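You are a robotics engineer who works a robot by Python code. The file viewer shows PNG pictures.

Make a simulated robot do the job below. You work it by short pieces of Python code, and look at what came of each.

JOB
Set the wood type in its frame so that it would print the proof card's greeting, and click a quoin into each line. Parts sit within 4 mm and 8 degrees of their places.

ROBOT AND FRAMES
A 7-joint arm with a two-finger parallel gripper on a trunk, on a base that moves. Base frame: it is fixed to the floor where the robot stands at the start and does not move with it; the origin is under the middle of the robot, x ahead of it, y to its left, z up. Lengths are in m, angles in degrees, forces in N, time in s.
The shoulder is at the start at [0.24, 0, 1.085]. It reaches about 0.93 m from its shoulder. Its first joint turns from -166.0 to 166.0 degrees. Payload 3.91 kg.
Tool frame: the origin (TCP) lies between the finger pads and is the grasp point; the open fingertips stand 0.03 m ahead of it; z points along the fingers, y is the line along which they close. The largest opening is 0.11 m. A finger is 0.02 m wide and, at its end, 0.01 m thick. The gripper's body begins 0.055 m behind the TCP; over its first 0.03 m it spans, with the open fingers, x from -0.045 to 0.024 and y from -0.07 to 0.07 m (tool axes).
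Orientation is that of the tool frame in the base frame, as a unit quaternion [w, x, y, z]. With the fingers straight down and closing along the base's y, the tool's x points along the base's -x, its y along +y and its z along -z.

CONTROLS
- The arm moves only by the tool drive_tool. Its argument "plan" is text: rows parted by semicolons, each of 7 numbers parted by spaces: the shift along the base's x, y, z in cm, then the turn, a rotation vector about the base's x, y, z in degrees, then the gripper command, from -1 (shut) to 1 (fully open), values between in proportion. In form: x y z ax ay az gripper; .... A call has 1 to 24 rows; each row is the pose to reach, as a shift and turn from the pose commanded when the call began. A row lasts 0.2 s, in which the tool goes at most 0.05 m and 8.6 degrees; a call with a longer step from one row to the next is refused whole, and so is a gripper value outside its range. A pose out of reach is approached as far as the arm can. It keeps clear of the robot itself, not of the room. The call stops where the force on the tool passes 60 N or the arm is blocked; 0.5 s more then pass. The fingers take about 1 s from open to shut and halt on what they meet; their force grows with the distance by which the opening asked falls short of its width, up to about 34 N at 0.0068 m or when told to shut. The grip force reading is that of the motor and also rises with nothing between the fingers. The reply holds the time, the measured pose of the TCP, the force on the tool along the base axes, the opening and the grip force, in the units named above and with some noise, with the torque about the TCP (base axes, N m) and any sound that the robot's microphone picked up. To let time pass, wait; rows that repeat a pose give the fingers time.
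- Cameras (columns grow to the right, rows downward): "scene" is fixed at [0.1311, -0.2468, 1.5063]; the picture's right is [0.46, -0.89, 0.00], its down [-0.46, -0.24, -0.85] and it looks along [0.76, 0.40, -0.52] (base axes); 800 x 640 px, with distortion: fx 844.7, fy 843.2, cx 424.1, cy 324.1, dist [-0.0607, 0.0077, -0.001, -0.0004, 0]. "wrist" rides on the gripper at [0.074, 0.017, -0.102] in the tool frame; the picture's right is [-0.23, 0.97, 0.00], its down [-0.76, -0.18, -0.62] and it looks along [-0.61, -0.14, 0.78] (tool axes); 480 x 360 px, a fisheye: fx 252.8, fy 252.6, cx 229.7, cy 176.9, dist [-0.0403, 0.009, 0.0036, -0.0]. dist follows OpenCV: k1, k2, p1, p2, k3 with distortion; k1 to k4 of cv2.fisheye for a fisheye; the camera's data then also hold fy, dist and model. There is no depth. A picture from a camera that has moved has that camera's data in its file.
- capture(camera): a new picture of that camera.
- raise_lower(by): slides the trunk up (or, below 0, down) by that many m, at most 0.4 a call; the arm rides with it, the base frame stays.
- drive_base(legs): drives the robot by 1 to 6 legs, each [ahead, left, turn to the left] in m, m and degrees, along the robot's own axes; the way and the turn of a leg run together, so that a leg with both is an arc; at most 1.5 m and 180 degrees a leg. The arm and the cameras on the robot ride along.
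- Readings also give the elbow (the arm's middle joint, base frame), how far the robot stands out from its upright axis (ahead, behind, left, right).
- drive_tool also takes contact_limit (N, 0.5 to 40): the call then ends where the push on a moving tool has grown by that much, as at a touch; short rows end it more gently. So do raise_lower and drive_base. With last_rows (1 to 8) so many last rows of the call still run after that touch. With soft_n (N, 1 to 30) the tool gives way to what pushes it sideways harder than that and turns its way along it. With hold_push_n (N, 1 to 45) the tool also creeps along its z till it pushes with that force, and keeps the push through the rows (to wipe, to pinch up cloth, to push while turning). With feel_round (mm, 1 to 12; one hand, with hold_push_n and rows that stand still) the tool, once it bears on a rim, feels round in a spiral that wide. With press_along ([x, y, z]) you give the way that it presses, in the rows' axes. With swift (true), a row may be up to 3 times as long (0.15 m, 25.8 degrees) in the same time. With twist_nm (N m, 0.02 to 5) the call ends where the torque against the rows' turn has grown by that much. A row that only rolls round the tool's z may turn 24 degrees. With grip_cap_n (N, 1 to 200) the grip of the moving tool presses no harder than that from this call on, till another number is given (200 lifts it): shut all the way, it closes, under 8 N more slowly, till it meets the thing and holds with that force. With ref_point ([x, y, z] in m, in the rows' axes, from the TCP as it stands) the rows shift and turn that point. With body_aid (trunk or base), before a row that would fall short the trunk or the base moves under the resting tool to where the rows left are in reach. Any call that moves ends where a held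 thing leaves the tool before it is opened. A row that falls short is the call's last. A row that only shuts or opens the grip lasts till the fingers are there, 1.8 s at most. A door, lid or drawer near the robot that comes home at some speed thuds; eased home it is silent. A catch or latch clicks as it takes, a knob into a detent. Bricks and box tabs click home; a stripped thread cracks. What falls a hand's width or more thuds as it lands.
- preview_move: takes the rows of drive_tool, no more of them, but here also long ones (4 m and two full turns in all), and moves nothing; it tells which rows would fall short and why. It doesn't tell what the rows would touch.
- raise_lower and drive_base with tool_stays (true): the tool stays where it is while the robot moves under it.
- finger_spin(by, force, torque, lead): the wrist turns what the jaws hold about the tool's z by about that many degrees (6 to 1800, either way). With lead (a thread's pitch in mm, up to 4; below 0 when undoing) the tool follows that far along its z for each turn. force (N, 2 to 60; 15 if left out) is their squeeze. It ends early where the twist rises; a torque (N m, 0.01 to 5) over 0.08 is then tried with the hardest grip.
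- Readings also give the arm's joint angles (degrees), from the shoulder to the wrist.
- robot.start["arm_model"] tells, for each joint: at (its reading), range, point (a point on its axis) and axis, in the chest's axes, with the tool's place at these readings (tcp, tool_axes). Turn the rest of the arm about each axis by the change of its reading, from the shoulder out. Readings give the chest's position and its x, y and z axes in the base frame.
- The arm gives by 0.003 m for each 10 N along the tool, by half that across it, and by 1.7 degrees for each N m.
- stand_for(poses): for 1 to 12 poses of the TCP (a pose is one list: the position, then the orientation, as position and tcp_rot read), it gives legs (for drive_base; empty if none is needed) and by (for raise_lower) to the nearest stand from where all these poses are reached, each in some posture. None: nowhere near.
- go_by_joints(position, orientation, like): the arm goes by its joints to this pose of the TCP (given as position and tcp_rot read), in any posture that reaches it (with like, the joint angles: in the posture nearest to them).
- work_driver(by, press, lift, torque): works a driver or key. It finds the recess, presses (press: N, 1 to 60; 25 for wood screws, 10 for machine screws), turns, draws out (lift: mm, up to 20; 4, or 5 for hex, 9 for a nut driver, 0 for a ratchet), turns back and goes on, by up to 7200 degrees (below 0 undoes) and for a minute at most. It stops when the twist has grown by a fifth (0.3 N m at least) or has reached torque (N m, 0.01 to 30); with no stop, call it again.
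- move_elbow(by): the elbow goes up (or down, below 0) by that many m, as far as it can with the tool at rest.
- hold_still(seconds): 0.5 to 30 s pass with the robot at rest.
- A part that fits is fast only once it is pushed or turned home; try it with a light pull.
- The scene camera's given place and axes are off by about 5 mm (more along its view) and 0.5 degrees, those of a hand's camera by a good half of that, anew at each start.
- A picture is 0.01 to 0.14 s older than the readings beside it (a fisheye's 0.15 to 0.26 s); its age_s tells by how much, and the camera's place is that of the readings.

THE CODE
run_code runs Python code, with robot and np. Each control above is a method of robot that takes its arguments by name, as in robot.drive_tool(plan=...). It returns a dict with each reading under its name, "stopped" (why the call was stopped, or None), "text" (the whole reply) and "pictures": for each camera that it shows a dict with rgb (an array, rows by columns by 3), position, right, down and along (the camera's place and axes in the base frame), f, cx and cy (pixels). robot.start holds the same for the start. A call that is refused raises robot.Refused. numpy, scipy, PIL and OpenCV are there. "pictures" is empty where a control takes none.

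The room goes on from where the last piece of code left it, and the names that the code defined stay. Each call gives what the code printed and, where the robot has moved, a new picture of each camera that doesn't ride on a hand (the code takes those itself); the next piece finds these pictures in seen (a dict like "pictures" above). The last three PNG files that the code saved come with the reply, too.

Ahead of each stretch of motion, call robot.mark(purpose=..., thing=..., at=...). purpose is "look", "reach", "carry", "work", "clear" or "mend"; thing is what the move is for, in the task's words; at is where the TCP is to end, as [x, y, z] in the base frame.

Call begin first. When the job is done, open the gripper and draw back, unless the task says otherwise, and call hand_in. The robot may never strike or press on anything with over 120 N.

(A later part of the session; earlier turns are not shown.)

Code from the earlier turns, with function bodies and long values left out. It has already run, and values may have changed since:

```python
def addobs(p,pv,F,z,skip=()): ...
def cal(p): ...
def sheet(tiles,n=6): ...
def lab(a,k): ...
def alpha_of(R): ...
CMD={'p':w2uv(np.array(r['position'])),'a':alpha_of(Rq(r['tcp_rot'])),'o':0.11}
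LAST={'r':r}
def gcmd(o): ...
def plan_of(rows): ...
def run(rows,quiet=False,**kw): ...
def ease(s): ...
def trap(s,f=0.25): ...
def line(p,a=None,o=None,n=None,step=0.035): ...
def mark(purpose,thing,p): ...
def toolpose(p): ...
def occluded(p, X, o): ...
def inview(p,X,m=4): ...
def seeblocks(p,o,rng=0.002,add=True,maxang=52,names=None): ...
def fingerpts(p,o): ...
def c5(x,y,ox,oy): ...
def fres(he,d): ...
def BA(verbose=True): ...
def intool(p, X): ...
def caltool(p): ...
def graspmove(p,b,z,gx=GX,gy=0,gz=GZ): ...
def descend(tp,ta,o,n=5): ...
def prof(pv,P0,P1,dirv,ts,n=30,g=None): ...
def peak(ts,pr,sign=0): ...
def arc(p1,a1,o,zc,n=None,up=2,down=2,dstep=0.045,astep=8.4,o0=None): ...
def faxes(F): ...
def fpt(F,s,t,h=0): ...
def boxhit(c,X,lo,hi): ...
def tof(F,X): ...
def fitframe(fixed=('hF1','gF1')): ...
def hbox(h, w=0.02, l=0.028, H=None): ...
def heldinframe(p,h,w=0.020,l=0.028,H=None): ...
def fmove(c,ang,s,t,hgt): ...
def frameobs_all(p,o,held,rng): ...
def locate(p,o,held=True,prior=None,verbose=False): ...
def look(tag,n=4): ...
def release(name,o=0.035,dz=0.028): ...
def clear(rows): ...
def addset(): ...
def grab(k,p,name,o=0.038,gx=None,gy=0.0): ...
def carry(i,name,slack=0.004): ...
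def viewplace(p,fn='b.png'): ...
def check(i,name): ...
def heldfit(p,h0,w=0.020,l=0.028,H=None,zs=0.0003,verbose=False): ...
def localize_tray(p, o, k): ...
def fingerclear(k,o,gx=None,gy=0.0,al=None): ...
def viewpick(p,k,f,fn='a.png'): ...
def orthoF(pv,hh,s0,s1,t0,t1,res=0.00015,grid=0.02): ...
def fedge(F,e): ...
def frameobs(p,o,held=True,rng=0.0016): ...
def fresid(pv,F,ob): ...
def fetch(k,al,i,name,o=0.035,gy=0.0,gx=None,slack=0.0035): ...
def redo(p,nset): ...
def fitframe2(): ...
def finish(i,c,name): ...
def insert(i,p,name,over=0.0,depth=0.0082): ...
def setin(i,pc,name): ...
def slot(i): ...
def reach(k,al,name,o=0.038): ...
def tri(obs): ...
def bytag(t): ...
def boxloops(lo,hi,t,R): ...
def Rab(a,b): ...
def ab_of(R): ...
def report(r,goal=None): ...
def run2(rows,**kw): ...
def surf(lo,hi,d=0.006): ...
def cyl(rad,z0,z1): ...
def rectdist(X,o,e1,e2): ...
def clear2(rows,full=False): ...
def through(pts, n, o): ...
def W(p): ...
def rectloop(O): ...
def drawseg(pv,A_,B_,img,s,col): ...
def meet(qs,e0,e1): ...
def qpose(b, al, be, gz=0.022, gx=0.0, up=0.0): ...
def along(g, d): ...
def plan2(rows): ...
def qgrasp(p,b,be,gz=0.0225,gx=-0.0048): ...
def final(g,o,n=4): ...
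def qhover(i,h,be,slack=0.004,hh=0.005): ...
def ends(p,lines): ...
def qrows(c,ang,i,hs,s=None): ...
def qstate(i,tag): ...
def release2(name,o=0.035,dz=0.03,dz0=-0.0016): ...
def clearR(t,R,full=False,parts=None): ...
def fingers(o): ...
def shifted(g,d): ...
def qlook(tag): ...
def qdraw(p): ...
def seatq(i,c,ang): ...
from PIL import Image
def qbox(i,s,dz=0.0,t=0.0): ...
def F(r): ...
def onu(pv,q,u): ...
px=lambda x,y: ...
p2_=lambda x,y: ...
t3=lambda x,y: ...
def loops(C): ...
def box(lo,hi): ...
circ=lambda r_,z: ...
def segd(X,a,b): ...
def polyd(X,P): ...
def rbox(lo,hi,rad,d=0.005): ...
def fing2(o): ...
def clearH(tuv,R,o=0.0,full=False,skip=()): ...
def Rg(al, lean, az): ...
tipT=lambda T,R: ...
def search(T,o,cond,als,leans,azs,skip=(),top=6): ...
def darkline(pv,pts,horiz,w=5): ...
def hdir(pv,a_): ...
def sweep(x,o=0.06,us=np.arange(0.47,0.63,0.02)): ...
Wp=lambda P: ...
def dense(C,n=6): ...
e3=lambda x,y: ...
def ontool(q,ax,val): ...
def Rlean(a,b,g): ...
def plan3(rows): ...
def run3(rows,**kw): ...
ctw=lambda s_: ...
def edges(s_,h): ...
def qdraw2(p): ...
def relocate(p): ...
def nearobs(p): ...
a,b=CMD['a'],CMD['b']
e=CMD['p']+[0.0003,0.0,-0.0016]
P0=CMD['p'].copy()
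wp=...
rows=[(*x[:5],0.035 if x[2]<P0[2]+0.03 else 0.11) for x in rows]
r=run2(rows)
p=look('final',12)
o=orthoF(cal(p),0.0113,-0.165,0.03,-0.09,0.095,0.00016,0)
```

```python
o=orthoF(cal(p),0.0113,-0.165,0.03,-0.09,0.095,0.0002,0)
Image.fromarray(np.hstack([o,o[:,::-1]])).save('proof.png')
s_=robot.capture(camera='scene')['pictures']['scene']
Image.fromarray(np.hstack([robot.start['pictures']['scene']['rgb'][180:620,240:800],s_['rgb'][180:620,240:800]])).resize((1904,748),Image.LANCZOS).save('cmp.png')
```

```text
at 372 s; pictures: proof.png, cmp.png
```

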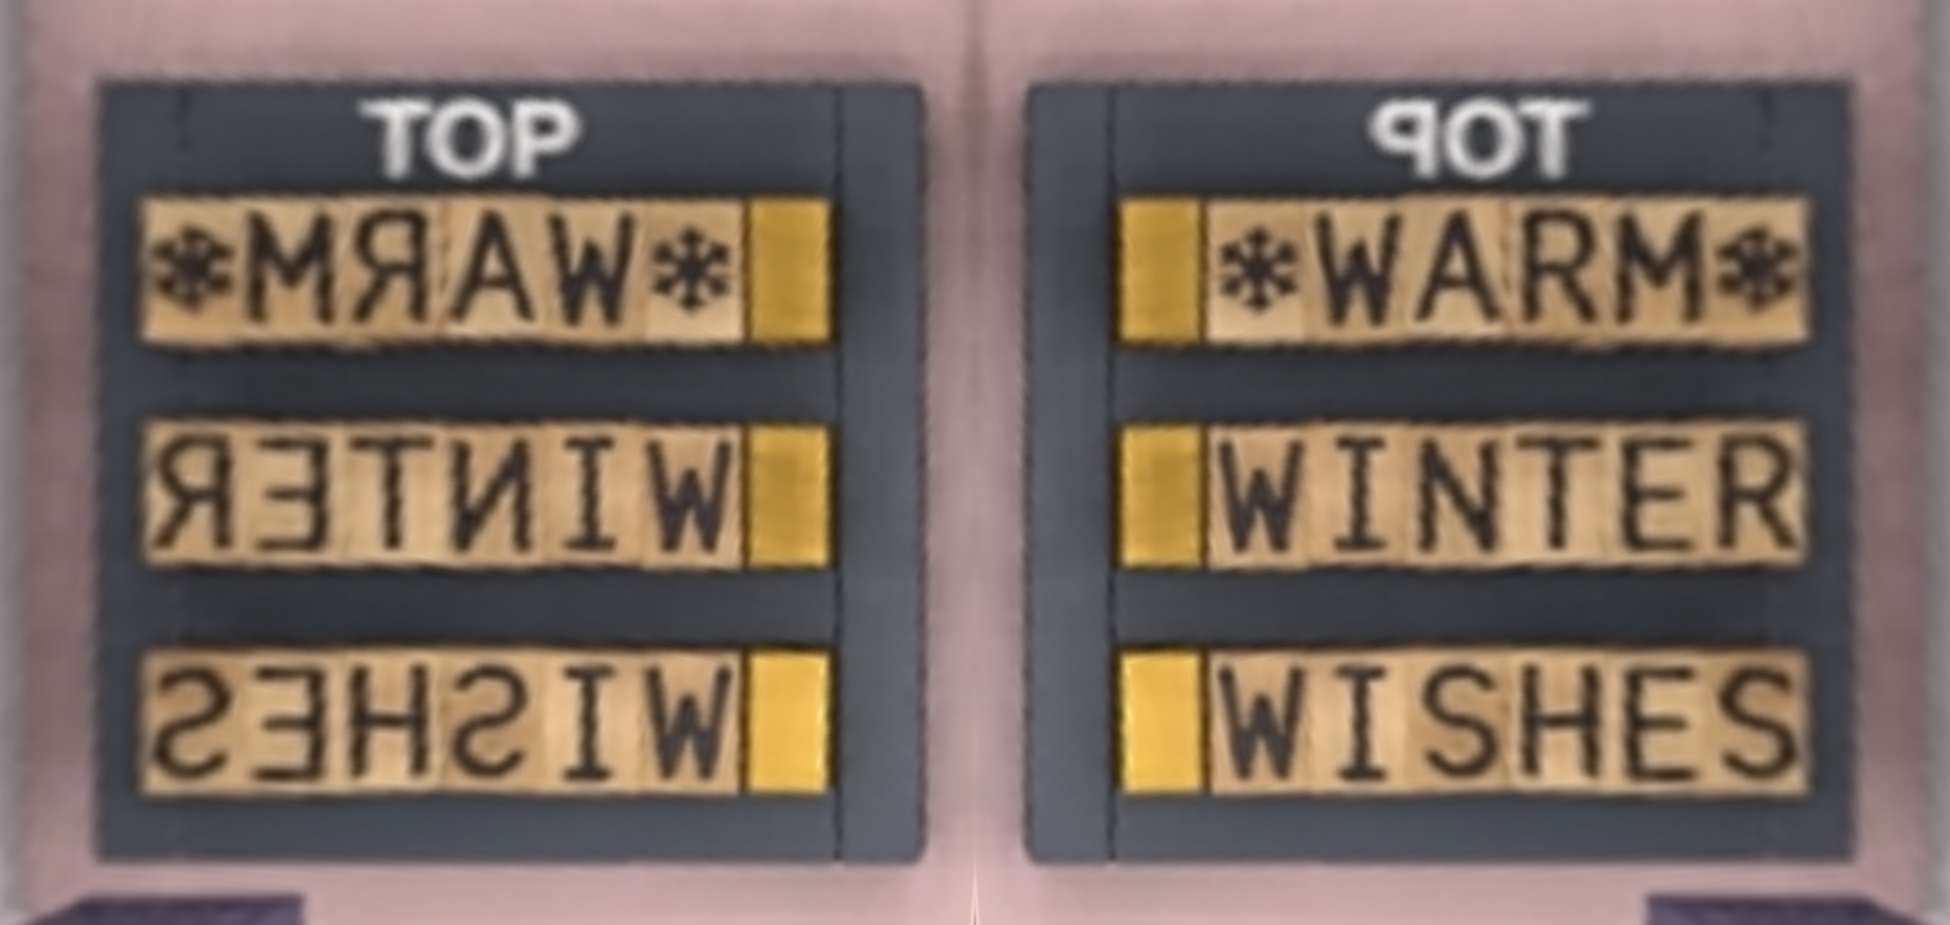

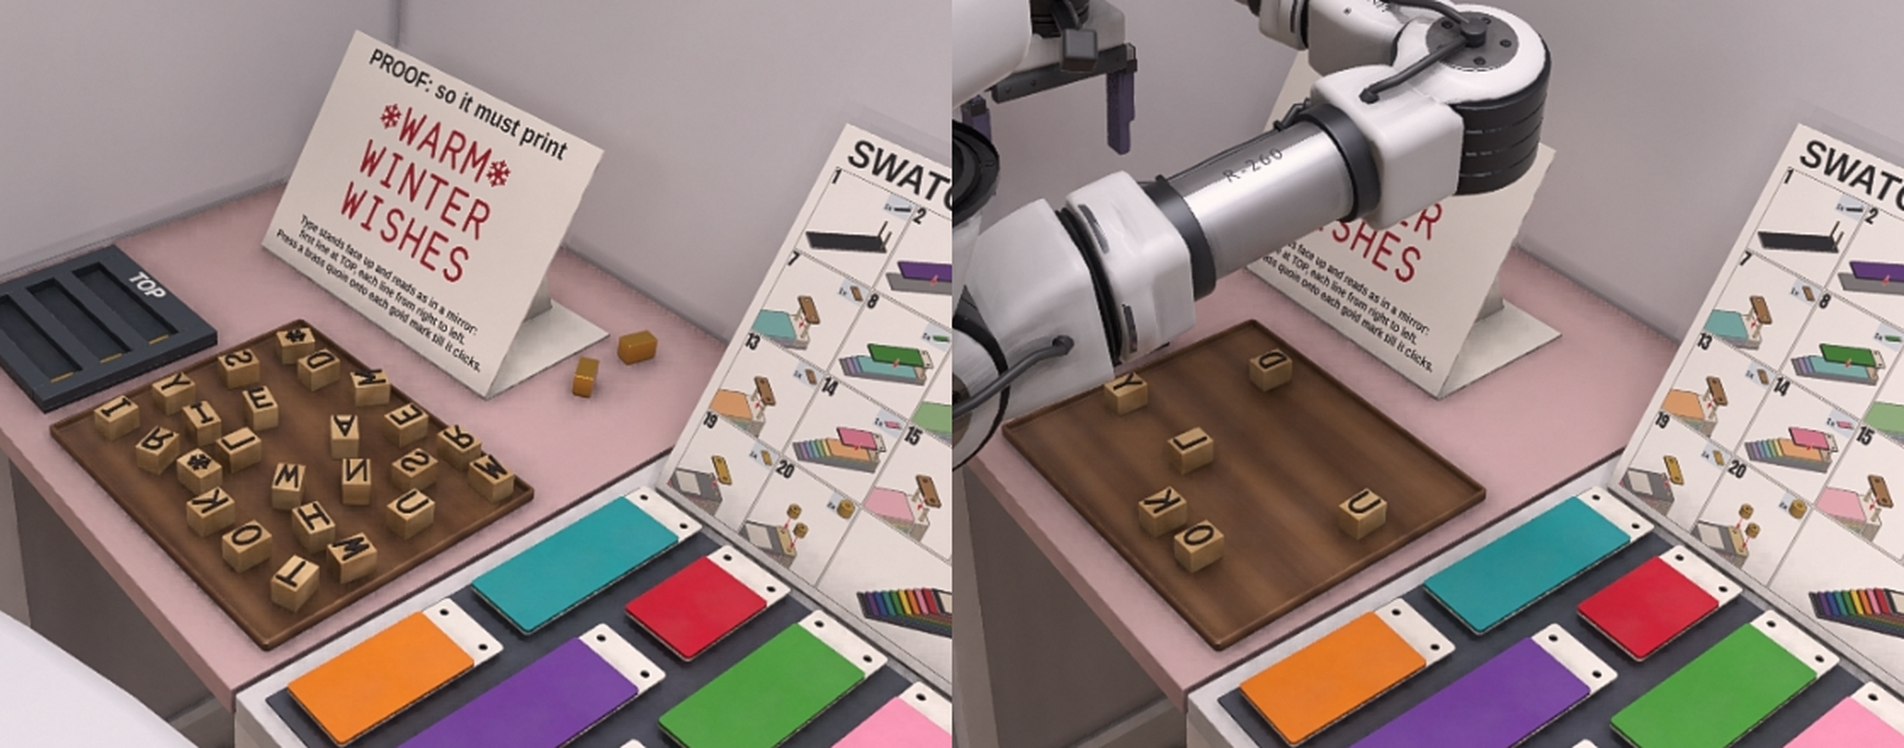

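Request:
hand_in()

```text
Handed in.
```

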